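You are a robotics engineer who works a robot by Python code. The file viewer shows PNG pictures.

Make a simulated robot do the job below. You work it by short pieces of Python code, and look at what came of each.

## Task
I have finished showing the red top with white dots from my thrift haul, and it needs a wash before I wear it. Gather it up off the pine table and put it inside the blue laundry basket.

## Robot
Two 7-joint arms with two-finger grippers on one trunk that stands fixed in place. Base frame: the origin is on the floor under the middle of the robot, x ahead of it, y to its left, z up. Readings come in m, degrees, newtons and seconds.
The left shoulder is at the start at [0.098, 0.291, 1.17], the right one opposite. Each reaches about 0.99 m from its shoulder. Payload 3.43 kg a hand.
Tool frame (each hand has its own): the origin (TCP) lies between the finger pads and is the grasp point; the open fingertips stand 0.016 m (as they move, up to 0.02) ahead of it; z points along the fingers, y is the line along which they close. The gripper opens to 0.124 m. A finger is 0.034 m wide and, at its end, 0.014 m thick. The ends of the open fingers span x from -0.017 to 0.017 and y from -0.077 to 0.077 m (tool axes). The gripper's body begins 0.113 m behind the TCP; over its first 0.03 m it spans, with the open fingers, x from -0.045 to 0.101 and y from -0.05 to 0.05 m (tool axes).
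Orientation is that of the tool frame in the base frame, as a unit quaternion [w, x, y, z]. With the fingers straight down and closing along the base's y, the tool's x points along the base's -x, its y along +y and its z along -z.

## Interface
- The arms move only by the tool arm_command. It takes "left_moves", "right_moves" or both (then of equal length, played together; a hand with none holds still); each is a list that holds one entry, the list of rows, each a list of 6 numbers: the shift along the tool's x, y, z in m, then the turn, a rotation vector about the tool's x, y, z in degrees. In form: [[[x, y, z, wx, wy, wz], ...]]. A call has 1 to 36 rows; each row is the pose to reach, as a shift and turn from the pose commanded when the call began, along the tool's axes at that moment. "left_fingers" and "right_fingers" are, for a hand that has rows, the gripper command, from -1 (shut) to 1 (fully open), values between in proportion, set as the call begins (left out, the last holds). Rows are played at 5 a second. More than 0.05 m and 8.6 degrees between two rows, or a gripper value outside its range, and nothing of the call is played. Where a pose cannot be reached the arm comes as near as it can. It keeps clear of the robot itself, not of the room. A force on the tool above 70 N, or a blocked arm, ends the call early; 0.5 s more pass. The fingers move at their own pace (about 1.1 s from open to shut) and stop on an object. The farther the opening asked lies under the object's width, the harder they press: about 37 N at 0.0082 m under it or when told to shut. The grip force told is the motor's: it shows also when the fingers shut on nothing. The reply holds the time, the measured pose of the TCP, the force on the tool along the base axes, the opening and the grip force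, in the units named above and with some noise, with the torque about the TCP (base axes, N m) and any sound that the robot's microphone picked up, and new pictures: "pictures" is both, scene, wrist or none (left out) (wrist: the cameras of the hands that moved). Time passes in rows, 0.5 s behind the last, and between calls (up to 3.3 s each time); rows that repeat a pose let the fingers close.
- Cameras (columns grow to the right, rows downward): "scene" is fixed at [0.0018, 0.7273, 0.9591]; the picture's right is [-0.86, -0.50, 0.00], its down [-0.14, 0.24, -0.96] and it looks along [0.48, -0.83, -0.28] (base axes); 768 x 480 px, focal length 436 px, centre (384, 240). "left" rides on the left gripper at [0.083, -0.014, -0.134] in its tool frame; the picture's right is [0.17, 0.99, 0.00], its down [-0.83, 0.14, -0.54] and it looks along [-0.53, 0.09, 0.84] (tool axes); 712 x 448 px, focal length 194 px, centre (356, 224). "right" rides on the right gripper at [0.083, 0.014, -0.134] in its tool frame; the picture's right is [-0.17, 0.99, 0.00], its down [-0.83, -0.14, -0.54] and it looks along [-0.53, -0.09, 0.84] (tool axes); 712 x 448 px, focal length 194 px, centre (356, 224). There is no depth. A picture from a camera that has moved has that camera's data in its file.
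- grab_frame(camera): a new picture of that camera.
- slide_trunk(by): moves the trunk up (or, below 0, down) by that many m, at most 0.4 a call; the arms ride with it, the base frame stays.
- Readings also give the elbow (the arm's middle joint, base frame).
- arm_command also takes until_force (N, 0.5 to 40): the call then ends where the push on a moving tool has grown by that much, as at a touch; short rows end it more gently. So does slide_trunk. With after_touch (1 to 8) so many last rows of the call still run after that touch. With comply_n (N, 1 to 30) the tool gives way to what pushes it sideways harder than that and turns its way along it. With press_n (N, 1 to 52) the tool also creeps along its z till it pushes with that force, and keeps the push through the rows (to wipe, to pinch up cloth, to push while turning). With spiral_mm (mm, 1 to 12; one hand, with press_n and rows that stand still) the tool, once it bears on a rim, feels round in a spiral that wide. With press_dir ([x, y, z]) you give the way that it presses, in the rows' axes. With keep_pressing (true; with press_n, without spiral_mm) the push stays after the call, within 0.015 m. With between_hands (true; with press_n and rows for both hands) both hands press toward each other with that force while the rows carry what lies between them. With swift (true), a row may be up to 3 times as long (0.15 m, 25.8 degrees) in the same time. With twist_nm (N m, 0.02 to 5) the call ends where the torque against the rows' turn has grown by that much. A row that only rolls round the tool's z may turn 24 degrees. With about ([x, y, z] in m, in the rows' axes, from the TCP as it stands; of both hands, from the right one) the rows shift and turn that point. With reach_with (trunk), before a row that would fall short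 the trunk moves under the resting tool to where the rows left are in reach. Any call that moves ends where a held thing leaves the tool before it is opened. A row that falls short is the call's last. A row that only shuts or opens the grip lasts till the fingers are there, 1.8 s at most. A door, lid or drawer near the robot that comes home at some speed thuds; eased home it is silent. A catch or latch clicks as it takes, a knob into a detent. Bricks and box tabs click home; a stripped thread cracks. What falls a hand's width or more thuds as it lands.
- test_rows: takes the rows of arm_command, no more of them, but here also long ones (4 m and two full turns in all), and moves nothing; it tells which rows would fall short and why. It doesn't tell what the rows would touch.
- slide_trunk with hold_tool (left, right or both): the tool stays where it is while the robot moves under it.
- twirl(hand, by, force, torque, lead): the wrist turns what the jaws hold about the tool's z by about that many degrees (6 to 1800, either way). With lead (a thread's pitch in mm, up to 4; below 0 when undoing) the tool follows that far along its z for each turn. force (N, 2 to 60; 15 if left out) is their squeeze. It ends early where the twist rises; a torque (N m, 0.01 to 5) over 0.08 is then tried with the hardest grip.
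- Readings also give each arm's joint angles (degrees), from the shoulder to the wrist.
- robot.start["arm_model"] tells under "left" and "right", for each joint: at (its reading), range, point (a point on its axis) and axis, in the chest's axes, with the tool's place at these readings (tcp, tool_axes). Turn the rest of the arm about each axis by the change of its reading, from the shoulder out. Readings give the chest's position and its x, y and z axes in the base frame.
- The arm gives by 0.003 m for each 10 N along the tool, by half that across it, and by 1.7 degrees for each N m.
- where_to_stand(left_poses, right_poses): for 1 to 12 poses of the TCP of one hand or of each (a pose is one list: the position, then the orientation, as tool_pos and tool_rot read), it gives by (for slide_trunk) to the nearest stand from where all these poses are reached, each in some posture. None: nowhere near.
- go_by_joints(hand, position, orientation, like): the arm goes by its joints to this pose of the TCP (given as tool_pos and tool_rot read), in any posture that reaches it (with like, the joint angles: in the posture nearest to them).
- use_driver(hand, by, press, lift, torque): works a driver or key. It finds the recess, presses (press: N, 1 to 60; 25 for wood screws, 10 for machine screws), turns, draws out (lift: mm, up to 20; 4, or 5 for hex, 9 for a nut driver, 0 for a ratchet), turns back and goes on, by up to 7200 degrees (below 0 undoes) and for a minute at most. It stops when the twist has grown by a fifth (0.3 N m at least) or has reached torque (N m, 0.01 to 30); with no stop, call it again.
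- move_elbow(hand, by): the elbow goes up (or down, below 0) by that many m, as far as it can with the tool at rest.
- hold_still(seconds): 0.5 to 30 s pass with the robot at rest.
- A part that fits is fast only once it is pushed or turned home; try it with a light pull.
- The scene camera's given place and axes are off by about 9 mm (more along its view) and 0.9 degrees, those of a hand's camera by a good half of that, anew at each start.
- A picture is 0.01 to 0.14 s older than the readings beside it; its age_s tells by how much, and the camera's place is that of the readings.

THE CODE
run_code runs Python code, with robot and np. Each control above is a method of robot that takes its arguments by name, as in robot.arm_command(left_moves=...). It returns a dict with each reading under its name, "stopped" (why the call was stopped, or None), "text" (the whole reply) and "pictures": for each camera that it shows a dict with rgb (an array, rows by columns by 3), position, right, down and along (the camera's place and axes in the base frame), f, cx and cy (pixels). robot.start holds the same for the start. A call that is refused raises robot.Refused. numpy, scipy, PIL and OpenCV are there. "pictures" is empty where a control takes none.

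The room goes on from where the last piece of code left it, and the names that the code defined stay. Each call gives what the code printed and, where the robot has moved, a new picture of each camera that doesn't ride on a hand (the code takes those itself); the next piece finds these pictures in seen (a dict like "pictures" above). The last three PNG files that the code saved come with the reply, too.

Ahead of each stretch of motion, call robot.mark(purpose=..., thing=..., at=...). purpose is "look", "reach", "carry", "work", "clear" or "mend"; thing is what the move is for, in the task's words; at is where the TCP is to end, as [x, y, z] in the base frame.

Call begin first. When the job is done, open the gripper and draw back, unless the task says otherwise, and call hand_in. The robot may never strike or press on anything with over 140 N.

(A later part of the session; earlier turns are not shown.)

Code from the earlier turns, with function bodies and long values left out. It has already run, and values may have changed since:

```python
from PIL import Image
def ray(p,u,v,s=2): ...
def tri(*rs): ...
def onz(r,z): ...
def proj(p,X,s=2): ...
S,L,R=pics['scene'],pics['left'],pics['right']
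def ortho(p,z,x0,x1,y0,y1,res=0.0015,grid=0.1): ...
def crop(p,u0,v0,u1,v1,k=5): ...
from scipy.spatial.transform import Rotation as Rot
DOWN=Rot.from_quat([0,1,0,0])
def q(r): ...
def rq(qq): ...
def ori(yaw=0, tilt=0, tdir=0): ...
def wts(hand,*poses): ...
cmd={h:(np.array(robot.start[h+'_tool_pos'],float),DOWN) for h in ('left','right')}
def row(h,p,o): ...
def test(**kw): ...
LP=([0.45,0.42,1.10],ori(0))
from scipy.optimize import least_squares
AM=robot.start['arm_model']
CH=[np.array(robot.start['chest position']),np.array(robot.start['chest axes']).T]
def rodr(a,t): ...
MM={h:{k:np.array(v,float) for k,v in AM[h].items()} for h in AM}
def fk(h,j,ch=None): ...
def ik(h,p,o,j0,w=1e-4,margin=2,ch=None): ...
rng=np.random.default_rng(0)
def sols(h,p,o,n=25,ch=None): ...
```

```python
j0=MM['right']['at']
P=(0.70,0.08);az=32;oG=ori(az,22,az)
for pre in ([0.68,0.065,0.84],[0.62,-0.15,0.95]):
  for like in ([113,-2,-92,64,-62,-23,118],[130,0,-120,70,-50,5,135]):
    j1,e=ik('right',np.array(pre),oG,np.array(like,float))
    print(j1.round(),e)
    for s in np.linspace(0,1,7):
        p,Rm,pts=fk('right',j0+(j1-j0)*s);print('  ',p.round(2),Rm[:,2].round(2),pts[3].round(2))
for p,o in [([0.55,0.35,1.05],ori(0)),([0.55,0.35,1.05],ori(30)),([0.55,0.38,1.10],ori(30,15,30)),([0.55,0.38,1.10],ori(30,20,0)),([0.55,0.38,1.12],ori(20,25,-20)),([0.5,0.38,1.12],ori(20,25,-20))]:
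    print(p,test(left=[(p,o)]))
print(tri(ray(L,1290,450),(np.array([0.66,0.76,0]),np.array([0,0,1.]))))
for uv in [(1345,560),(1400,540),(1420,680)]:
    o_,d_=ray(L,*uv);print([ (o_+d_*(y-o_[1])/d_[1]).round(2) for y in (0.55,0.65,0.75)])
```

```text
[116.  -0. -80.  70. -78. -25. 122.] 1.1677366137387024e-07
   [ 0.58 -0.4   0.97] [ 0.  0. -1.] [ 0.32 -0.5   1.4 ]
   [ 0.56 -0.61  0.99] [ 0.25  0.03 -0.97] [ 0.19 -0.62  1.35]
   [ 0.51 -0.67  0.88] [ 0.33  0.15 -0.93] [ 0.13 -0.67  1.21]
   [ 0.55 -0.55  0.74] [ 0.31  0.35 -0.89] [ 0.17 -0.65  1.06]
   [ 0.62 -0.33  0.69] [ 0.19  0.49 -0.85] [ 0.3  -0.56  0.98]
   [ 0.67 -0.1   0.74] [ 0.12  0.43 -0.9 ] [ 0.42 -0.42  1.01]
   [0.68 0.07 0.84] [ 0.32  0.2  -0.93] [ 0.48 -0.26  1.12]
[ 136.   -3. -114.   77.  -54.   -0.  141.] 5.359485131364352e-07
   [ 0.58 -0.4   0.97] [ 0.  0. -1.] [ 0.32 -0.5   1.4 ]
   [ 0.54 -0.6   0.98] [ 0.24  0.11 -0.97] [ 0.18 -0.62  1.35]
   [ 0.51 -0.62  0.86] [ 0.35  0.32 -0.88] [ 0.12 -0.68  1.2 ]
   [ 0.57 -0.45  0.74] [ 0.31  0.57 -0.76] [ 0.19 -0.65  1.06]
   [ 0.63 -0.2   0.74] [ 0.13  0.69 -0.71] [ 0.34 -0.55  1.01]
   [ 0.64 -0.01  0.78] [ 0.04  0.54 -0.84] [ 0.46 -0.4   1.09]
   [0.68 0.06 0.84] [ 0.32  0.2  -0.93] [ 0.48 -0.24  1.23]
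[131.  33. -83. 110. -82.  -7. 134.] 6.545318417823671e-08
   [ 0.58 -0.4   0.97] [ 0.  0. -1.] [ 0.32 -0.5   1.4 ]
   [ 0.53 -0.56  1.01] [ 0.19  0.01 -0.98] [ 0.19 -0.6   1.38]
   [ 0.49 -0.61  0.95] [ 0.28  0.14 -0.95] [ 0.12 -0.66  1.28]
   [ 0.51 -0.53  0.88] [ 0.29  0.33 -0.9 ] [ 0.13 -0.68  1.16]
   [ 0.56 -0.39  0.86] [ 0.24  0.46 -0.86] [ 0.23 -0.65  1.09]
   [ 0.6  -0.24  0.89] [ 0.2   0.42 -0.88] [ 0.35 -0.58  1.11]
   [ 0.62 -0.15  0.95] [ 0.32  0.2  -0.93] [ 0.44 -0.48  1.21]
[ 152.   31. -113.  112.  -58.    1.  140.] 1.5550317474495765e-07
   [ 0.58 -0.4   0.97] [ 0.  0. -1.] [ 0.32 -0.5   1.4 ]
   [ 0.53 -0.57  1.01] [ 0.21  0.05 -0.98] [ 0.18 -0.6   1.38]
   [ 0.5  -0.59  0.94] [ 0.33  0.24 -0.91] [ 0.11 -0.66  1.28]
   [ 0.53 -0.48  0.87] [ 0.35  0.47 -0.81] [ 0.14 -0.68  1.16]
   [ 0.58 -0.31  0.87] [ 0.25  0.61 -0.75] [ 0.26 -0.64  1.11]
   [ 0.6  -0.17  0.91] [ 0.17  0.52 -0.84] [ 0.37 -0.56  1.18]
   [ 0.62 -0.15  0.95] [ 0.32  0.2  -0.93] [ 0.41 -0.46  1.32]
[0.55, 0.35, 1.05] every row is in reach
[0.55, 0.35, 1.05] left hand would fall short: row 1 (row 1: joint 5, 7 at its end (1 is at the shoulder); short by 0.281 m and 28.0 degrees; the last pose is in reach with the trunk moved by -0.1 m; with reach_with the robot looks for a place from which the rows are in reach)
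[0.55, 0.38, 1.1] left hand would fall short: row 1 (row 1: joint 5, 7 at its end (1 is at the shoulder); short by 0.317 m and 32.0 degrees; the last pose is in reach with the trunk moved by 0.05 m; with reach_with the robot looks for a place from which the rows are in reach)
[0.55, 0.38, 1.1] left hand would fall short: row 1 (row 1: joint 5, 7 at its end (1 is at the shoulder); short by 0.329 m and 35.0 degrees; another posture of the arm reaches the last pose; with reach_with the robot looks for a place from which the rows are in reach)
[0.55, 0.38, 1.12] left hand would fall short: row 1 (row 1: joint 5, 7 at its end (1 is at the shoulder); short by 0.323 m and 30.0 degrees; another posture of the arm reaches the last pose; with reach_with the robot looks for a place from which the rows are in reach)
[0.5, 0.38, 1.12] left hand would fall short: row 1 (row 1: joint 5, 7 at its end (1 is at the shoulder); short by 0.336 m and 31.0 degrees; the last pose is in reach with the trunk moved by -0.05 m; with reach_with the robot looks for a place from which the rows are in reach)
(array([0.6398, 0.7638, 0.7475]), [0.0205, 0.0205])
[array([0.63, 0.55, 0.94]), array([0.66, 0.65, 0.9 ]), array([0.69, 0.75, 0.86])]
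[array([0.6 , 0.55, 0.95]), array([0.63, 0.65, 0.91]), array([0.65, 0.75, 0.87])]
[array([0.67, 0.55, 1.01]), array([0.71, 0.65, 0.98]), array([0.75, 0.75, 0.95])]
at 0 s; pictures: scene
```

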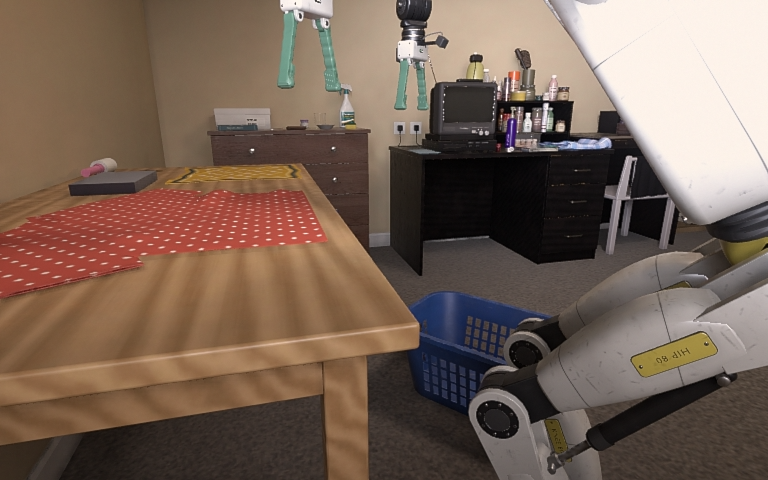

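```python
def best(h,p,o,j0,ch=None):
    m=MM[h];mid=m['range'].mean(1);half=(m['range'][:,1]-m['range'][:,0])/2;Ro=o.as_matrix()
    def f(j):
        pp,Rm,_=fk(h,j,ch)
        return np.r_[pp-p,0.2*Rot.from_matrix(Rm@Ro.T).as_rotvec(),2e-3*((j-mid)/half)**3]
    s=least_squares(f,np.clip(j0,m['range'][:,0]+1,m['range'][:,1]-1),bounds=(m['range'][:,0],m['range'][:,1]),max_nfev=300,x_scale=50)
    return s.x,np.linalg.norm(s.fun[:6])
jl=np.array([113,-2,-92,64,-62,-23,118.])
for P in [(0.665,0.085),(0.68,0.09),(0.67,0.07)]:
  for t in (10,15,20):
    for yaw in (20,40):
        j,e=best('right',np.array([*P,0.762]),ori(yaw,t,yaw),jl);print(P,t,yaw,j.round(),round(e,4))
j=jl
for p,o in [([0.66,0.07,0.9],ori(35,15,35)),([0.66,0.06,1.05],ori(35,30,35)),([0.66,0.0,1.25],ori(30,50,30)),([0.6,-0.25,1.25],ori(5,50,5)),([0.48,-0.5,1.05],ori(-20,25,-20)),([0.36,-0.59,0.85],ori(-30,0,0)),([0.36,-0.59,0.6],ori(-30,0,0)),([0.36,-0.59,0.45],ori(-30,0,0)),([0.36,-0.59,0.35],ori(-30,10,-30))]:
    j,e=best('right',np.array(p),o,j);print(p,j.round(),round(e,4),fk('right',j)[2][3].round(2))
for p,o in [([0.55,0.35,1.10],ori(0)),([0.54,0.38,1.08],ori(-10)),([0.52,0.38,1.08],ori(-20)),([0.55,0.38,1.12],ori(-10,10,0))]:
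    print(p,test(left=[(p,o)]))
```

```text
(0.665, 0.085) 10 20 [ 120.  -15. -102.   46.  -71.   -2.  133.] 0.0001
(0.665, 0.085) 10 40 [ 121.  -13. -105.   49.  -68.    3.  114.] 0.0
(0.665, 0.085) 15 20 [118. -11. -98.  56. -70. -13. 136.] 0.0
(0.665, 0.085) 15 40 [ 119.   -8. -100.   59.  -66.   -7.  116.] 0.0
(0.665, 0.085) 20 20 [115.  -7. -94.  63. -70. -22. 137.] 0.0
(0.665, 0.085) 20 40 [116.  -3. -96.  66. -64. -15. 116.] 0.0
(0.68, 0.09) 10 20 [ 119.  -19. -103.   37.  -71.   -0.  128.] 0.0001
(0.68, 0.09) 10 40 [ 121.  -17. -107.   41.  -67.    6.  110.] 0.0001
(0.68, 0.09) 15 20 [117. -13. -95.  49. -71. -13. 130.] 0.0
(0.68, 0.09) 15 40 [118. -10. -99.  52. -66.  -6. 112.] 0.0
(0.68, 0.09) 20 20 [114.  -9. -91.  57. -70. -23. 132.] 0.0
(0.68, 0.09) 20 40 [115.  -5. -94.  61. -64. -14. 112.] 0.0
(0.67, 0.07) 10 20 [ 120.  -13. -103.   49.  -71.   -2.  133.] 0.0
(0.67, 0.07) 10 40 [ 122.  -11. -105.   51.  -67.    3.  114.] 0.0
(0.67, 0.07) 15 20 [118.  -9. -98.  58. -70. -12. 136.] 0.0
(0.67, 0.07) 15 40 [ 119.   -6. -100.   60.  -65.   -6.  116.] 0.0
(0.67, 0.07) 20 20 [116.  -5. -95.  65. -69. -21. 137.] 0.0
(0.67, 0.07) 20 40 [116.  -1. -96.  67. -63. -15. 115.] 0.0
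[0.66, 0.07, 0.9] [ 138.   -5. -105.   71.  -68.    8.  133.] 0.0 [ 0.47 -0.23  1.25]
[0.66, 0.06, 1.05] [149.   6. -95.  88. -68.   1. 141.] 0.0 [ 0.45 -0.3   1.33]
[0.66, 0.0, 1.25] [160.  19. -83.  99. -72.  -5. 146.] 0.0 [ 0.4  -0.39  1.39]
[0.6, -0.25, 1.25] [170.  47. -87. 123. -84.  -2. 163.] 0.014 [ 0.3  -0.55  1.37]
[0.48, -0.5, 1.05] [ 170.   87. -108.  132.  -84.   -2.  152.] 0.0637 [ 0.14 -0.67  1.2 ]
[0.36, -0.59, 0.85] [ 33. 116. -25. 123. -55.   9. 150.] 0.0 [ 0.13 -0.64  1.33]
[0.36, -0.59, 0.6] [ 57.  80. -61.  99. -54. -15. 131.] 0.0 [ 0.15 -0.67  1.09]
[0.36, -0.59, 0.45] [ 40.  57. -39.  71. -49. -21. 107.] 0.0 [ 0.14 -0.6   0.95]
[0.36, -0.59, 0.35] [ 28.  33.  -5.  54. -30. -31.  60.] 0.0 [ 0.09 -0.5   0.84]
[0.55, 0.35, 1.1] left hand would fall short: row 1 (row 1: joint 1, 5 at its end (1 is at the shoulder); short by 0.067 m and 0.0 degrees; another posture of the arm reaches the last pose; with reach_with the robot looks for a place from which the rows are in reach)
[0.54, 0.38, 1.08] left hand would fall short: row 1 (row 1: joint 1, 5 at its end (1 is at the shoulder); short by 0.067 m and 2.0 degrees; another posture of the arm reaches the last pose; with reach_with the robot looks for a place from which the rows are in reach)
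[0.52, 0.38, 1.08] left hand would fall short: row 1 (row 1: joint 1, 5 at its end (1 is at the shoulder); short by 0.074 m and 4.0 degrees; another posture of the arm reaches the last pose; with reach_with the robot looks for a place from which the rows are in reach)
[0.55, 0.38, 1.12] left hand would fall short: row 1 (row 1: joint 1, 5 at its end (1 is at the shoulder); short by 0.099 m and 4.0 degrees; another posture of the arm reaches the last pose; with reach_with the robot looks for a place from which the rows are in reach)
at 0 s; pictures: scene
```

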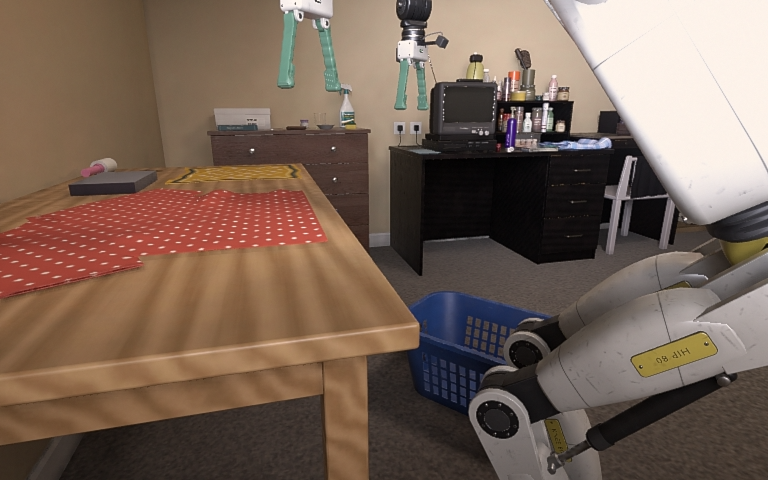

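```python
from scipy.interpolate import CubicSpline, PchipInterpolator
from scipy.spatial.transform import RotationSpline
def path(h,wps,step=0.045,ang=7.5,ramp=2.5):
    ps=[cmd[h][0]]+[np.array(p,float) for p,o in wps];os_=[cmd[h][1]]+[o for p,o in wps]
    d=[max(np.linalg.norm(ps[i+1]-ps[i])/step,np.degrees((os_[i].inv()*os_[i+1]).magnitude())/ang) for i in range(len(wps))]
    t=np.r_[0,np.cumsum(d)]
    cs=PchipInterpolator(t,np.array(ps));rv=PchipInterpolator(t,np.array([(os_[0].inv()*o).as_rotvec() for o in os_]))
    tt=np.linspace(0,t[-1],600);pp=cs(tt);rr=os_[0]*Rot.from_rotvec(rv(tt))
    s=np.r_[0,np.cumsum(np.maximum(np.linalg.norm(np.diff(pp,axis=0),axis=1)/step,np.degrees((rr[:-1].inv()*rr[1:]).magnitude())/ang))]
    n=1
    while True:
        k=np.arange(n)+0.7;v=np.minimum(1,np.minimum(k,k[::-1])/ramp)
        if v.sum()>=s[-1]:break
        n+=1
    ti=np.interp(np.cumsum(v)/v.sum()*s[-1],s,tt)
    return [(cs(a),os_[0]*Rot.from_rotvec(rv(a))) for a in ti]
def play(h,ps,**kw):
    r=robot.arm_command(**{h+'_moves':[[row(h,p,o) for p,o in ps]]},**kw)
    cmd[h]=(np.array(ps[-1][0],float),ps[-1][1])
    if r['stopped'] or np.linalg.norm(cmd[h][0]-r[h+'_tool_pos'])>0.004: sync(h,r)
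    print(r['text']);return r
def sync(h,r): cmd[h]=(np.array(r[h+'_tool_pos'],float),rq(r[h+'_tool_rot']))
def save(p,n): Image.fromarray(p['rgb']).resize((p['rgb'].shape[1]*2,p['rgb'].shape[0]*2),Image.LANCZOS).save(n)
pl=path('left',[([0.56,0.36,1.04],ori(0))])
t=test(left=pl);print(len(pl),t)
if 'every row' in t:
    robot.mark(purpose='clear',thing='red top with white dots (room for the right hand)',at=[0.56,0.36,1.04])
    r=play('left',pl,pictures='wrist');L1=r['pictures']['left'];save(L1,'l1.png')
    for P in [(0.665,0.085),(0.68,0.09),(0.70,0.11),(0.72,0.13)]:
        print(P,[(t,wts('right',([*P,0.762],ori(38,t,38)))) for t in (5,10,15,20,25)])
```

```text
9 every row is in reach
time: 2.4
left_tool_pos: [0.5586, 0.3608, 1.0392]
left_tool_rot: [-0.001, 0.0, 1.0, -0.001]
left_force: [-0.2, -0.3, -0.5]
left_wrist_torque: [0.0, 0.03, -0.05]
left_grip_width: 0.1238
left_gripper_force: 0.1
left_joint angles: [169.2, 42.2, -123.1, 103.4, -82.2, 30.5, 143.9]
left_elbow: [0.3271, 0.5302, 1.3683]
right_tool_pos: [0.5753, -0.3974, 0.9733]
right_tool_rot: [0.0, 0.0, 1.0, 0.0]
right_force: [0.5, -1.3, -0.2]
right_wrist_torque: [-0.01, 0.01, 0.0]
right_grip_width: 0.1239
right_gripper_force: 0.0
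right_joint angles: [-4.3, 144.6, 28.3, 104.1, -55.0, 32.1, 146.5]
right_elbow: [0.3236, -0.4988, 1.4036]
left joints allow a turn about the tool's z of: [310.0, -20.0]
trunk travel left (down, up): [-0.321, 0.269]
chest position: [0.0818, -0.0005, 1.1815]
chest axes: [[0.8224, 0.0001, -0.5689], [-0.0001, 1.0, 0.0], [0.5689, 0.0001, 0.8224]]
(0.665, 0.085) [(5, 'by: None'), (10, 'by: -0.2'), (15, 'by: -0.2'), (20, 'by: -0.1'), (25, 'by: -0.1')]
(0.68, 0.09) [(5, 'by: None'), (10, 'by: -0.2'), (15, 'by: -0.2'), (20, 'by: -0.1'), (25, 'by: -0.1')]
(0.7, 0.11) [(5, 'by: None'), (10, 'by: None'), (15, 'by: -0.3'), (20, 'by: -0.2'), (25, 'by: -0.2')]
(0.72, 0.13) [(5, 'by: None'), (10, 'by: None'), (15, 'by: None'), (20, 'by: -0.3'), (25, 'by: -0.3')]
at 2 s; pictures: scene, l1.png
```

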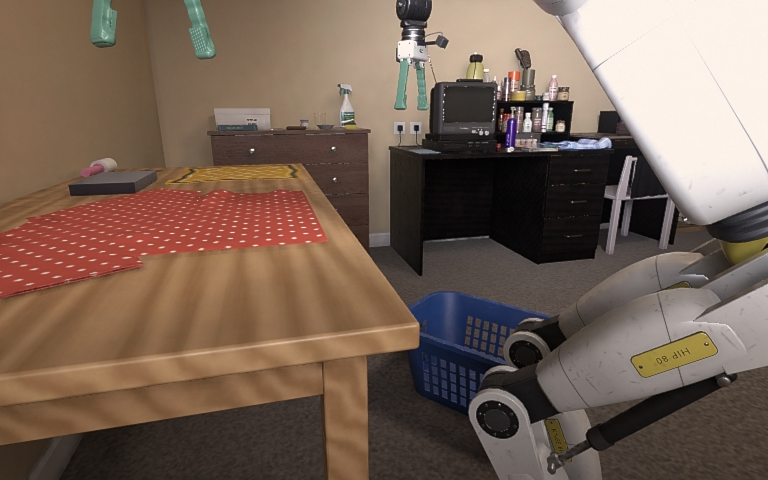

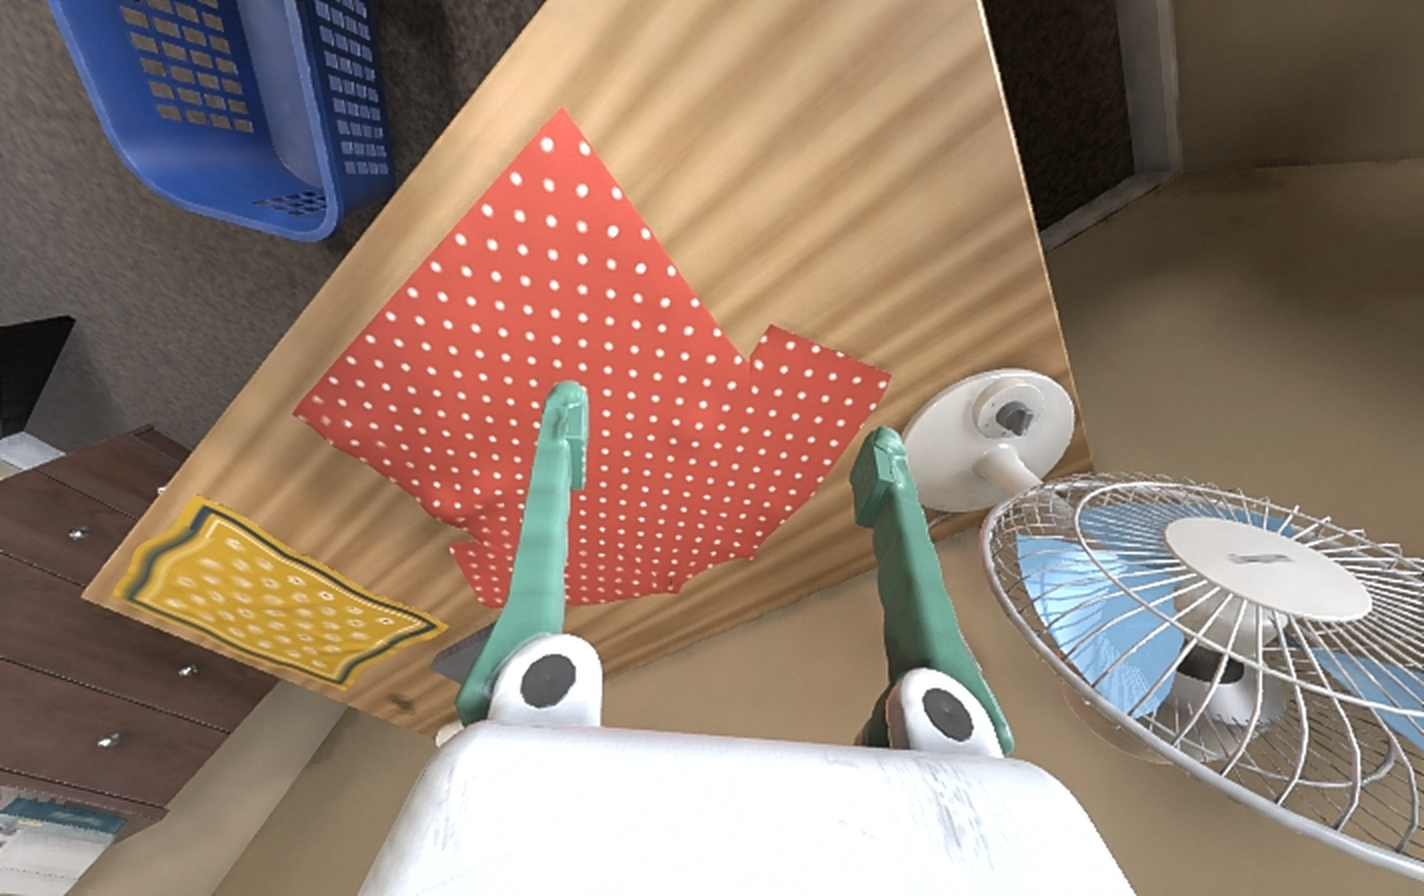

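```python
for n,a,b in [('hemA',(931,165),(563,107)),('slA1',(1058,372),(771,324)),('slA2',(1160,420),(891,374)),('slB1',(645,580),(449,546)),('neckB',(860,624),(678,593)),('fanlow',(1340,570),(982,540))]:
    print(n,tri(ray(L,*a),ray(L1,*b)))
print('hemB',tri(ray(R,973,451),ray(L1,292,413)))
o_,d_=ray(L1,1260,560);print([(o_+d_*s).round(2) for s in (0.25,0.3,0.35)])
for P in [(0.64,0.06),(0.665,0.085),(0.67,0.06),(0.68,0.04),(0.70,0.03),(0.70,0.08)]:
    for t in (10,15,20):
        o=ori(35,t,35)
        s=test(right=[([*P,0.762],o)])
        print(P,t,wts('right',([*P,0.762],o)),s.split('degrees;')[-1].split('; with reach')[0])
```

```text
hemA (array([0.4302, 0.2109, 0.7436]), [0.0013, 0.0013])
slA1 (array([0.5764, 0.4278, 0.7468]), [0.0008, 0.0008])
slA2 (array([0.609 , 0.579 , 0.7485]), [0.0002, 0.0002])
slB1 (array([0.9958, 0.0137, 0.743 ]), [0.0013, 0.0013])
neckB (array([1.0405, 0.382 , 0.7501]), [0.0016, 0.0016])
fanlow (array([0.67  , 0.6159, 0.9261]), [0.0142, 0.0142])
hemB (array([ 0.7804, -0.1335,  0.7417]), [0.0038, 0.0038])
[array([0.55, 0.56, 1.08]), array([0.57, 0.61, 1.06]), array([0.58, 0.65, 1.04])]
(0.64, 0.06) 10 by: -0.1  another posture of the arm reaches the last pose
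(0.64, 0.06) 15 by: -0.1  another posture of the arm reaches the last pose
(0.64, 0.06) 20 by: 0.0  another posture of the arm reaches the last pose
(0.665, 0.085) 10 by: -0.2  another posture of the arm reaches the last pose
(0.665, 0.085) 15 by: -0.2  another posture of the arm reaches the last pose
(0.665, 0.085) 20 by: -0.1  another posture of the arm reaches the last pose
(0.67, 0.06) 10 by: -0.2  another posture of the arm reaches the last pose
(0.67, 0.06) 15 by: -0.1  another posture of the arm reaches the last pose
(0.67, 0.06) 20 by: -0.1  another posture of the arm reaches the last pose
(0.68, 0.04) 10 by: -0.2  another posture of the arm reaches the last pose
(0.68, 0.04) 15 by: -0.1  another posture of the arm reaches the last pose
(0.68, 0.04) 20 by: -0.1  another posture of the arm reaches the last pose
(0.7, 0.03) 10 by: -0.2  another posture of the arm reaches the last pose
(0.7, 0.03) 15 by: -0.2  another posture of the arm reaches the last pose
(0.7, 0.03) 20 by: -0.1  another posture of the arm reaches the last pose
(0.7, 0.08) 10 by: -0.2  another posture of the arm reaches the last pose
(0.7, 0.08) 15 by: -0.2  another posture of the arm reaches the last pose
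(0.7, 0.08) 20 by: -0.2  another posture of the arm reaches the last pose
at 2 s; pictures: scene
```

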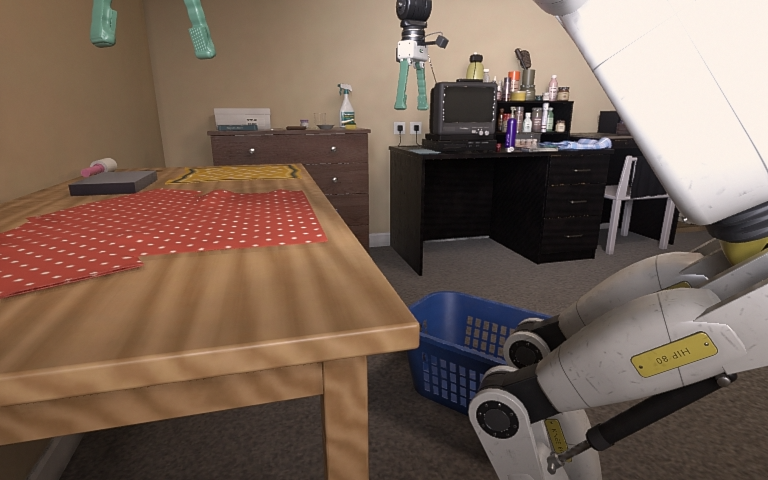

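```python
oG=ori(38,15,38);G=np.array([0.67,0.08,0.765]);zG=oG.apply([0,0,1])
pre=G-0.13*zG
j1,e=best('right',pre,oG,jl);print(pre,j1.round(),e)
robot.mark(purpose='reach',thing='red top with white dots',at=[float(a) for a in G])
try:
    r=robot.go_by_joints(hand='right',position=[float(a) for a in pre],orientation=q(oG),like=[float(a) for a in j1])
    print(r['text']);sync('right',r)
    R1=robot.grab_frame(camera='right')['pictures']['right'];save(R1,'r1.png')
except robot.Refused as e: print('REF',e)
```

```text
[0.64348622 0.05928516 0.89057036] [ 138.   -2. -104.   77.  -67.    6.  133.] 2.3741293984260064e-05
time: 11.5
left_tool_pos: [0.5588, 0.3604, 1.0396]
left_tool_rot: [-0.001, 0.0, 1.0, 0.0]
left_force: [0.6, -0.3, 0.1]
left_wrist_torque: [-0.01, 0.05, -0.02]
left_grip_width: 0.1238
left_gripper_force: 0.0
left_joint angles: [169.6, 42.0, -122.9, 103.3, -82.6, 30.7, 143.8]
left_elbow: [0.3257, 0.5276, 1.3698]
right_tool_pos: [0.6435, 0.059, 0.8902]
right_tool_rot: [0.121, -0.322, 0.938, 0.043]
right_force: [0.5, 0.6, 0.5]
right_wrist_torque: [-0.01, -0.03, 0.0]
right_grip_width: 0.1239
right_gripper_force: 0.1
right_joint angles: [137.9, -2.0, -104.0, 77.0, -67.6, 6.0, 133.2]
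right_elbow: [0.4717, -0.2447, 1.2471]
trunk travel left (down, up): [-0.321, 0.269]
chest position: [0.0816, 0.0003, 1.1782]
chest axes: [[0.821, -0.0002, -0.5709], [0.0001, 1.0, -0.0003], [0.5709, 0.0002, 0.821]]
at 12 s; pictures: scene, r1.png
```

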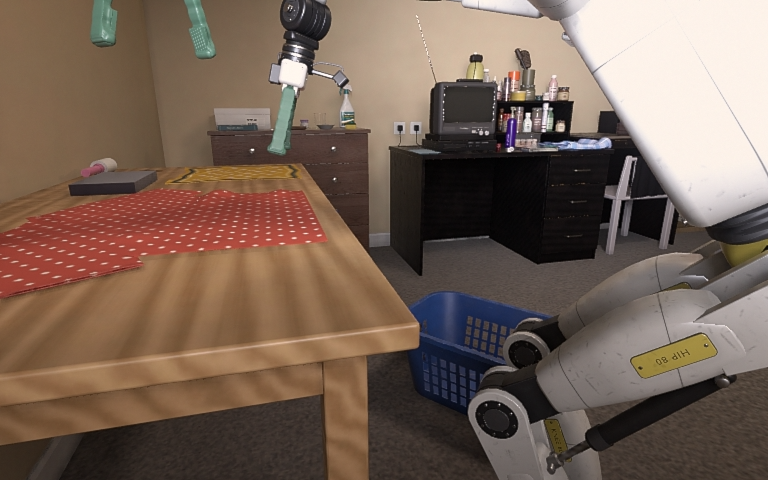

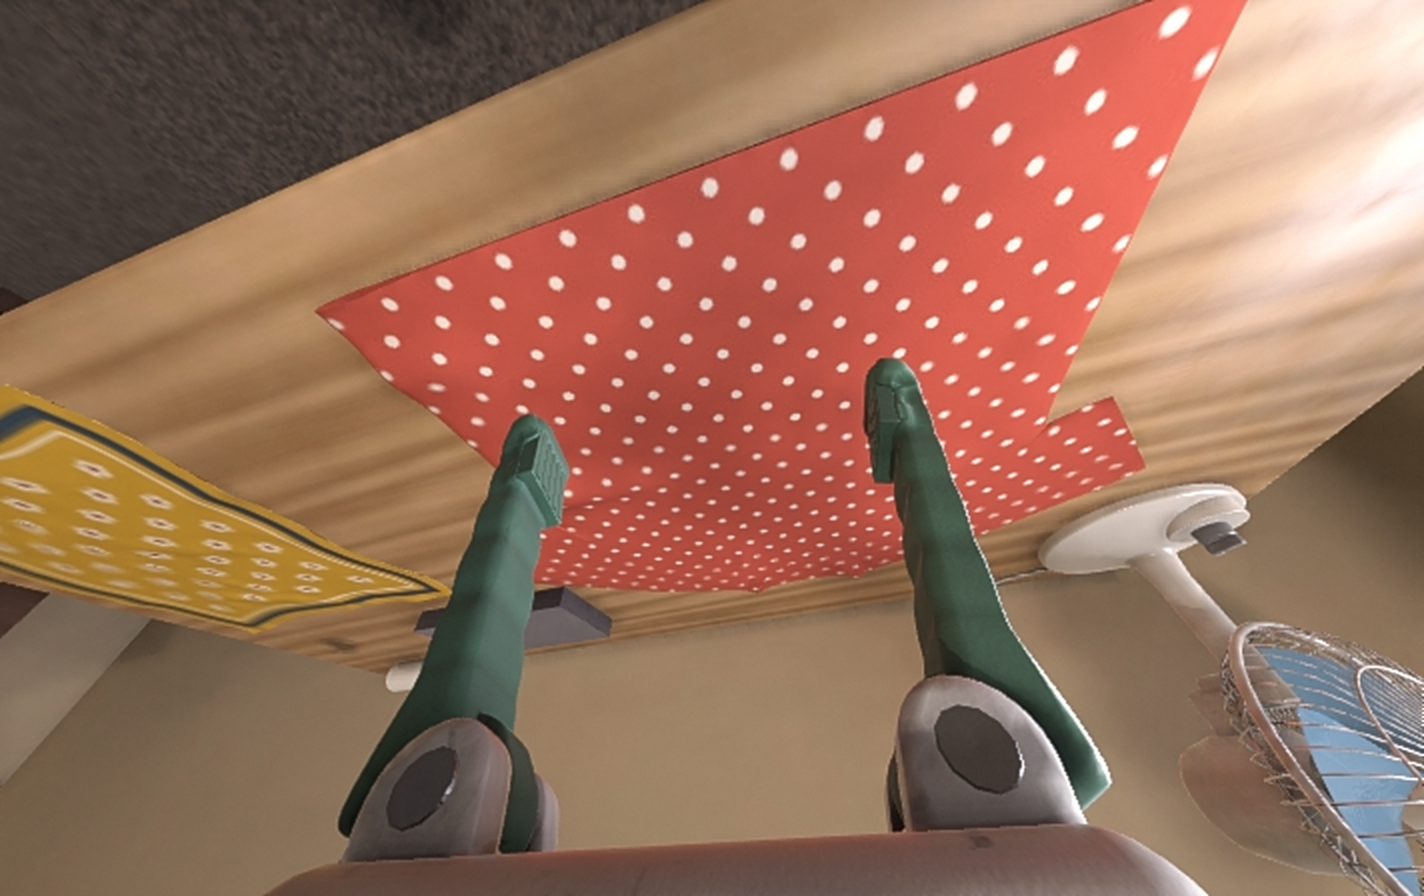

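```python
print(proj(R1,[0.675,0.083,0.745]), tri(ray(R1,316,312),ray(R,973,451)),tri(ray(R1,316,312),ray(L1,292,413)))
for P,t in [((0.67,0.08),15),((0.685,0.095),15),((0.67,0.08),10),((0.695,0.105),18)]:
    print(P,t,test(right=[([*P,0.80],ori(38,t,38)),([*P,0.75],ori(38,t,38))]))
g=[([0.68,0.09,0.76],oG)]
cands={
'A':[([0.70,0.09,0.92],ori(35,25,35)),([0.72,0.06,1.12],ori(30,50,30)),([0.72,-0.03,1.28],ori(22,68,22)),([0.68,-0.32,1.25],ori(-5,70,-5)),([0.55,-0.54,1.02],ori(-25,55,-25)),([0.37,-0.59,0.82],ori(-35,25,-35)),([0.35,-0.59,0.6],ori(-35,10,-35)),([0.35,-0.59,0.35],ori(-35,10,-35)),([0.35,-0.59,0.30],ori(-35,15,-35))],
'B':[([0.70,0.09,0.92],ori(35,25,35)),([0.72,0.06,1.12],ori(30,50,30)),([0.72,-0.03,1.28],ori(22,68,22)),([0.70,-0.32,1.22],ori(0,68,0)),([0.58,-0.52,0.95],ori(-8,45,-8)),([0.38,-0.59,0.80],ori(-8,20,-8)),([0.35,-0.59,0.6],ori(-8,5,-8)),([0.35,-0.59,0.35],ori(-8,5,-8)),([0.35,-0.59,0.30],ori(-8,15,-35))],
}
for k,c in cands.items():
    print(k,test(right=g+c))
    j=jl
    for p,o in c:
        j,e=best('right',np.array(p),o,j);print('  ',p,j.round(),round(e,4),fk('right',j)[2][3].round(2))
```

```text
[713.2643606  338.62356806] (array([ 0.7595, -0.1498,  0.7642]), [0.001, 0.001]) (array([ 0.8228, -0.1932,  0.6932]), [0.0027, 0.0027])
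(0.67, 0.08) 15 every row is in reach
(0.685, 0.095) 15 every row is in reach
(0.67, 0.08) 10 right hand would fall short: row 1 (row 1: the arm would meet the robot's body; short by 0.009 m and 0.0 degrees; another posture of the arm reaches the last pose; with reach_with the robot looks for a place from which the rows are in reach)
(0.695, 0.105) 18 every row is in reach
A right hand would fall short: row 6, 7 (row 6: joint 1, 5, 7 at its end (1 is at the shoulder); short by 0.208 m and 16.0 degrees; another posture of the arm reaches the last pose; with reach_with the robot looks for a place from which the rows are in reach)
   [0.7, 0.09, 0.92] [134.  -3. -98.  70. -66.  -4. 129.] 0.0 [ 0.48 -0.24  1.23]
   [0.72, 0.06, 1.12] [143.  11. -84.  91. -67. -21. 138.] 0.0 [ 0.46 -0.34  1.29]
   [0.72, -0.03, 1.28] [151.  23. -78. 102. -70. -30. 145.] 0.0 [ 0.42 -0.41  1.34]
   [0.68, -0.32, 1.25] [165.  49. -96. 124. -82. -32. 167.] 0.0001 [ 0.31 -0.56  1.35]
   [0.55, -0.54, 1.02] [ 164.   82. -117.  140.  -84.  -42.  168.] 0.0004 [ 0.17 -0.67  1.21]
   [0.37, -0.59, 0.82] [ 54. 110. -51. 137. -45. -31. 154.] 0.0 [ 0.08 -0.66  1.28]
   [0.35, -0.59, 0.6] [ 10.  75. -11. 107. -49. -30. 130.] 0.0 [ 0.08 -0.66  1.06]
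   [0.35, -0.59, 0.35] [ 26.  32.  -2.  56. -29. -33.  63.] 0.0 [ 0.08 -0.49  0.84]
   [0.35, -0.59, 0.3] [ 33.  29. -14.  40. -17. -20.  61.] 0.0 [ 0.12 -0.47  0.83]
B every row is in reach
   [0.7, 0.09, 0.92] [134.  -3. -98.  70. -66.  -4. 129.] 0.0 [ 0.48 -0.24  1.23]
   [0.72, 0.06, 1.12] [143.  11. -84.  91. -67. -21. 138.] 0.0 [ 0.46 -0.34  1.29]
   [0.72, -0.03, 1.28] [151.  23. -78. 102. -70. -30. 145.] 0.0 [ 0.42 -0.41  1.34]
   [0.7, -0.32, 1.22] [154.  54. -87. 122. -77. -34. 153.] 0.0001 [ 0.32 -0.58  1.3 ]
   [0.58, -0.52, 0.95] [ 97.  88. -57. 128. -62. -30. 130.] 0.0 [ 0.14 -0.67  1.17]
   [0.38, -0.59, 0.8] [ 69. 109. -65. 129. -40. -15. 117.] 0.0 [ 0.06 -0.67  1.26]
   [0.35, -0.59, 0.6] [ 39.  83. -48. 104. -44. -18. 108.] 0.0 [ 0.13 -0.67  1.1 ]
   [0.35, -0.59, 0.35] [ 38.  43. -34.  50. -35. -17.  63.] 0.0 [ 0.14 -0.54  0.88]
   [0.35, -0.59, 0.3] [ 36.  35. -33.  40. -15. -16.  51.] 0.0 [ 0.13 -0.5   0.84]
at 12 s; pictures: scene
```

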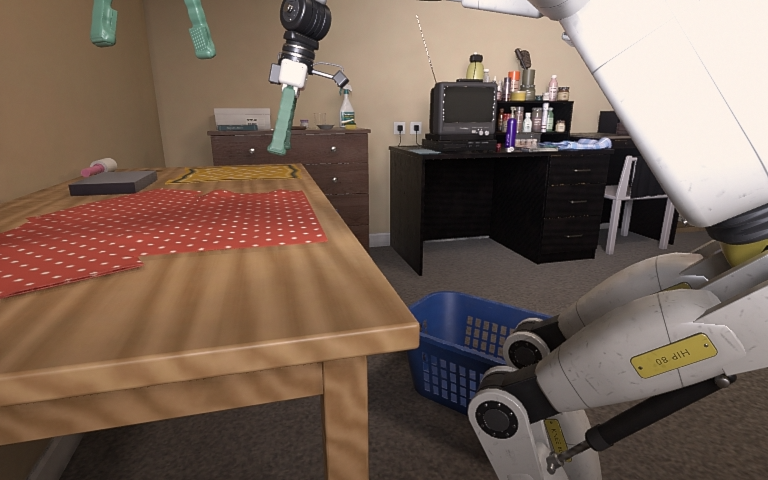

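```python
G=np.array([0.683,0.09,0.768])
robot.mark(purpose='reach',thing='red top with white dots',at=[float(a) for a in G])
r=play('right',path('right',[(G-0.03*zG,oG)],step=0.035),right_fingers=0.6)
if not r['stopped'] and np.linalg.norm(r['right_force'])<4:
    p0=cmd['right'][0]
    r=play('right',[(p0+np.array([0,0,-0.004*i]),oG) for i in range(1,13)],until_force=4,pictures='wrist')
    save(r['pictures']['right'],'r2.png')
    save(robot.grab_frame(camera='left')['pictures']['left'],'l2.png')
```

```text
time: 13.6
left_tool_pos: [0.5586, 0.36, 1.0401]
left_tool_rot: [-0.001, 0.0, 1.0, 0.0]
left_force: [0.3, -0.2, 0.0]
left_wrist_torque: [-0.02, -0.01, -0.03]
left_grip_width: 0.1238
left_gripper_force: 0.1
left_joint angles: [168.9, 42.1, -123.1, 103.5, -82.1, 30.3, 144.0]
left_elbow: [0.3294, 0.5286, 1.3713]
right_tool_pos: [0.6764, 0.0864, 0.7968]
right_tool_rot: [0.126, -0.324, 0.937, 0.041]
right_force: [-0.4, -0.1, 0.2]
right_wrist_torque: [0.0, -0.03, 0.0]
right_grip_width: 0.0988
right_gripper_force: 0.1
right_joint angles: [121.8, -8.6, -97.9, 56.6, -68.9, -5.5, 117.1]
right_elbow: [0.4728, -0.1999, 1.1454]
right joints allow a turn about the tool's z of: [70.0, 0.0]
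trunk travel left (down, up): [-0.321, 0.269]
chest position: [0.0815, -0.0008, 1.1822]
chest axes: [[0.823, 0.0, -0.568], [0.0, 1.0, 0.0], [0.568, 0.0, 0.823]]
time: 15.7
left_tool_pos: [0.5584, 0.3599, 1.0403]
left_tool_rot: [-0.001, 0.0, 1.0, 0.0]
left_force: [-0.2, 0.1, -0.5]
left_wrist_torque: [0.01, 0.0, -0.01]
left_grip_width: 0.1238
left_gripper_force: 0.0
left_joint angles: [169.1, 42.1, -123.0, 103.4, -82.2, 30.4, 144.0]
left_elbow: [0.3263, 0.5274, 1.3705]
right_tool_pos: [0.6773, 0.084, 0.7734]
right_tool_rot: [0.126, -0.322, 0.937, 0.041]
right_force: [0.1, 1.0, 1.0]
right_wrist_torque: [0.04, 0.04, -0.01]
right_grip_width: 0.0988
right_gripper_force: 0.0
right_joint angles: [118.3, -8.6, -95.6, 54.6, -68.8, -9.0, 114.0]
right_elbow: [0.4704, -0.2034, 1.1266]
right joints allow a turn about the tool's z of: [120.0, -10.0]
trunk travel left (down, up): [-0.322, 0.269]
chest position: [0.0805, -0.0008, 1.181]
chest axes: [[0.8227, 0.0, -0.5685], [0.0, 1.0, 0.0001], [0.5685, 0.0, 0.8227]]
stopped in row 8 (right hand): the force on the tool changed by as much as was asked; the commanded pose now lies on the row's line, as far along as the tool got
at 16 s; pictures: scene, r2.png, l2.png
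```

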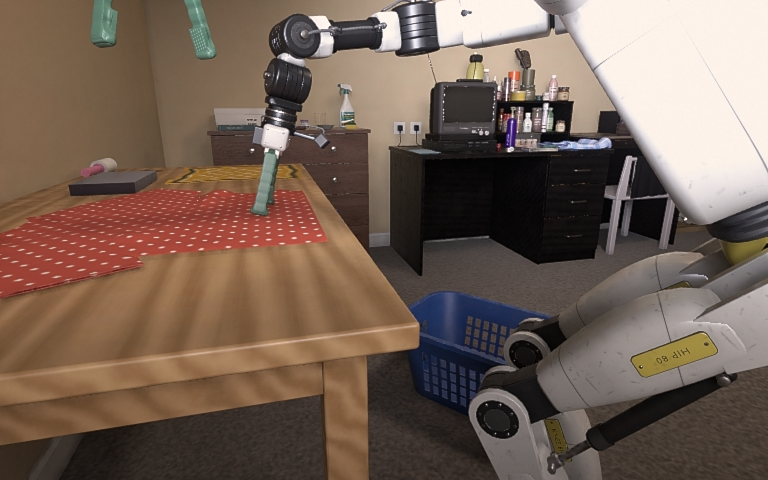

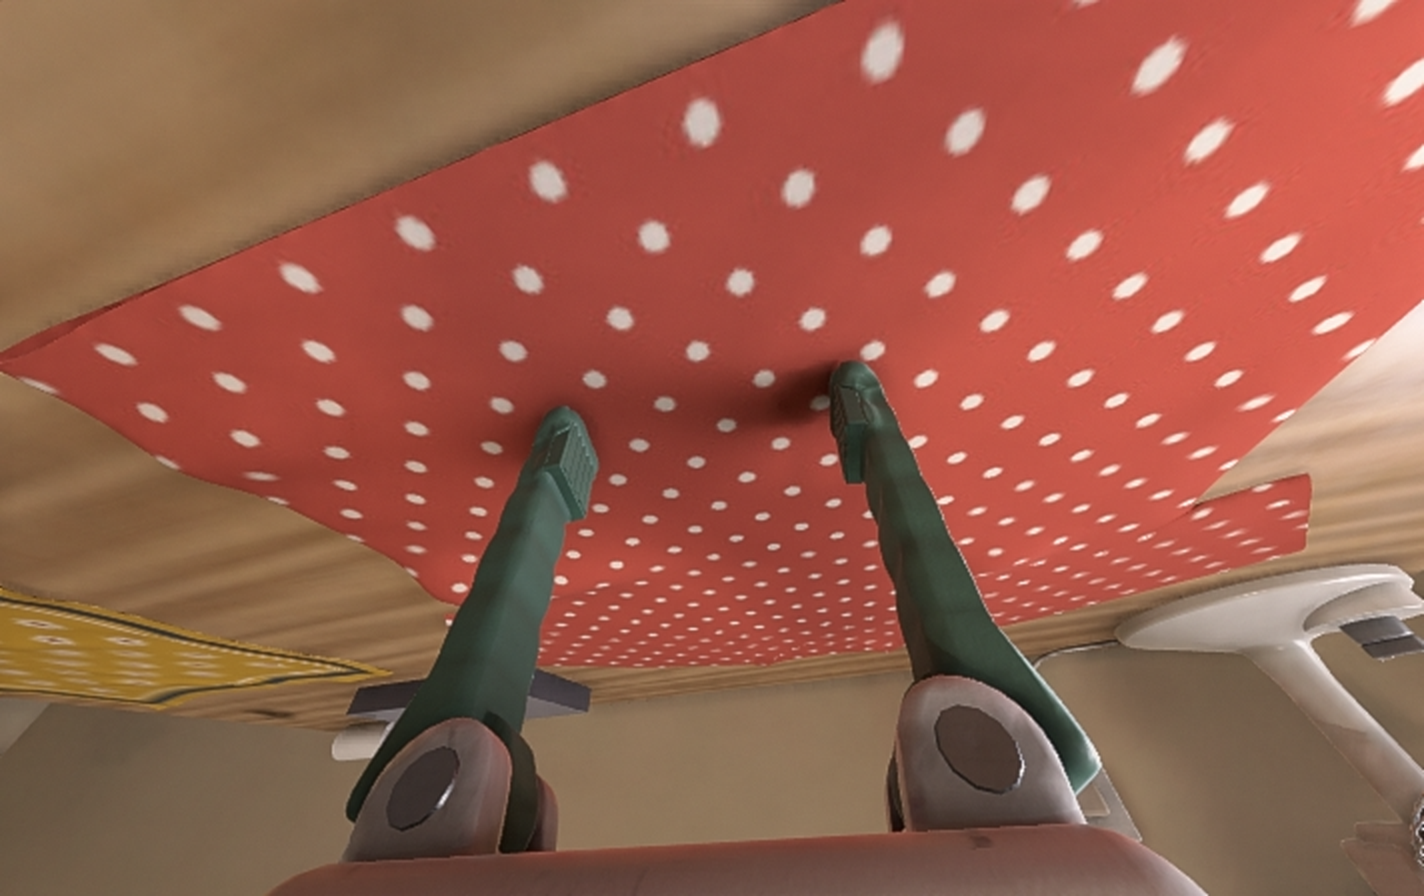

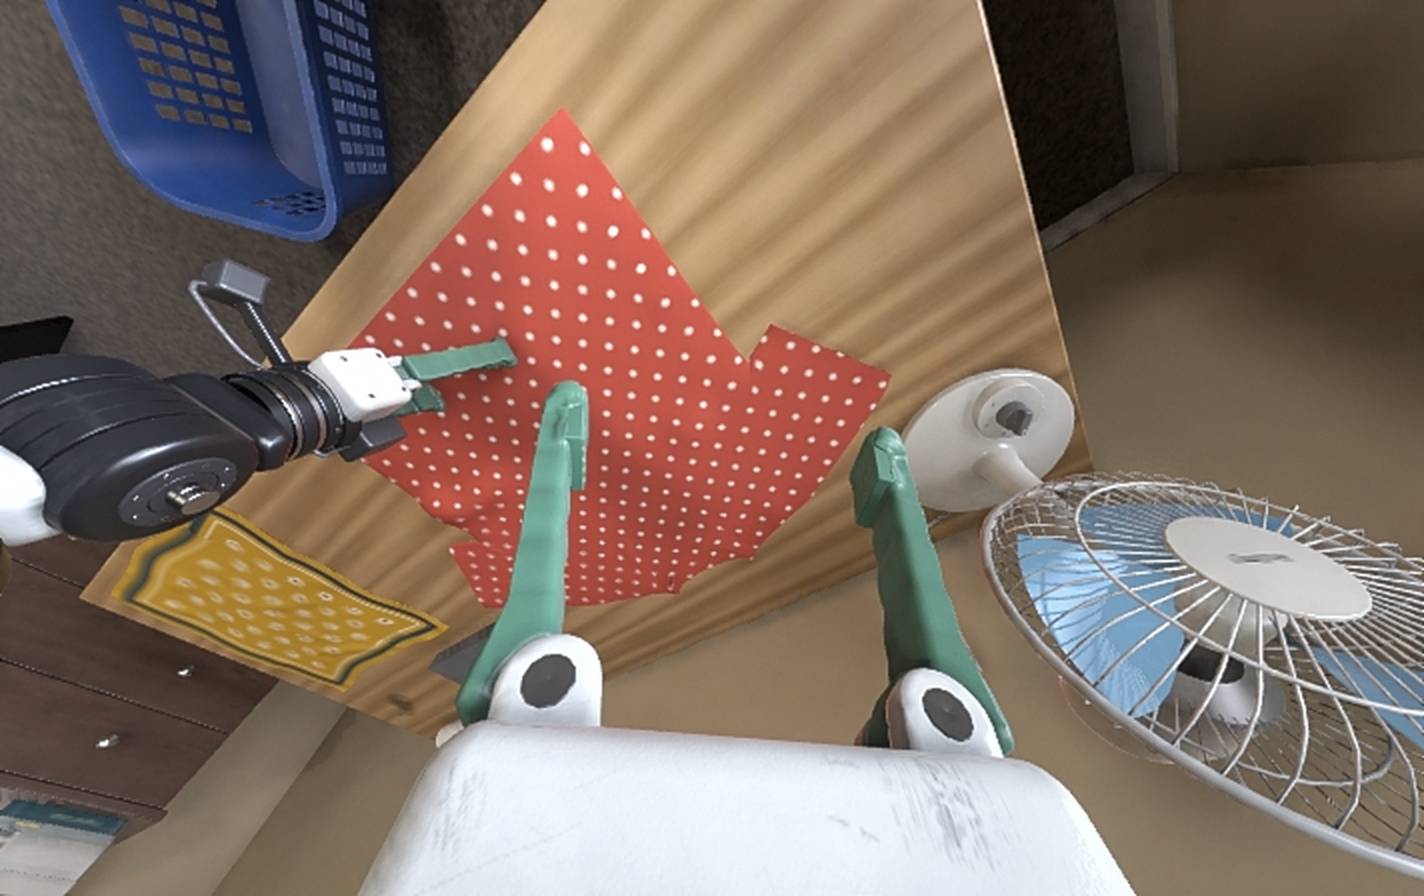

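```python
robot.mark(purpose='reach',thing='red top with white dots',at=[float(a) for a in cmd['right'][0]])
dn=[float(a) for a in oG.inv().apply([0,0,-1])]
r=robot.arm_command(right_moves=[[[0]*6]*2],press_n=7,press_dir=dn,keep_pressing=True)
print(r['right_tool_pos'],r['right_force'],r['right_wrist_torque'],r['stopped'])
r=robot.arm_command(right_moves=[[[0]*6]*6],right_fingers=-1,press_n=7,press_dir=dn,pictures='wrist')
print(r['text']);sync('right',r)
save(r['pictures']['right'],'r2.png')
save(robot.grab_frame(camera='left')['pictures']['left'],'l2.png')
```

```text
[0.6772, 0.0856, 0.7727] [-0.9, -1.8, 9.3] [0.12, 0.23, 0.04] None
time: 22.5
left_tool_pos: [0.5581, 0.3599, 1.0406]
left_tool_rot: [-0.001, 0.0, 1.0, 0.0]
left_force: [0.2, -0.6, 0.4]
left_mean force: [0.02, -0.04, -0.01]
left_wrist_torque: [0.01, 0.02, 0.0]
left_grip_width: 0.1238
left_gripper_force: 0.0
left_joint angles: [169.1, 42.1, -123.0, 103.4, -82.2, 30.4, 144.0]
left_elbow: [0.3263, 0.5274, 1.3705]
right_tool_pos: [0.678, 0.0855, 0.7722]
right_tool_rot: [0.126, -0.323, 0.937, 0.042]
right_force: [0.5, -1.4, 6.9]
right_mean force: [-0.28, -0.08, 6.85]
right_wrist_torque: [0.0, 0.06, 0.0]
right_grip_width: 0.0048
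right_gripper_force: 6.7
right_joint angles: [117.9, -8.8, -95.6, 53.9, -68.6, -9.1, 113.5]
right_elbow: [0.4735, -0.2037, 1.1246]
right joints allow a turn about the tool's z of: [130.0, -10.0]
trunk travel left (down, up): [-0.322, 0.269]
chest position: [0.0802, -0.0008, 1.1811]
chest axes: [[0.8229, 0.0, -0.5682], [0.0, 1.0, 0.0001], [0.5682, -0.0001, 0.8229]]
at 23 s; pictures: scene, r2.png, l2.png
```

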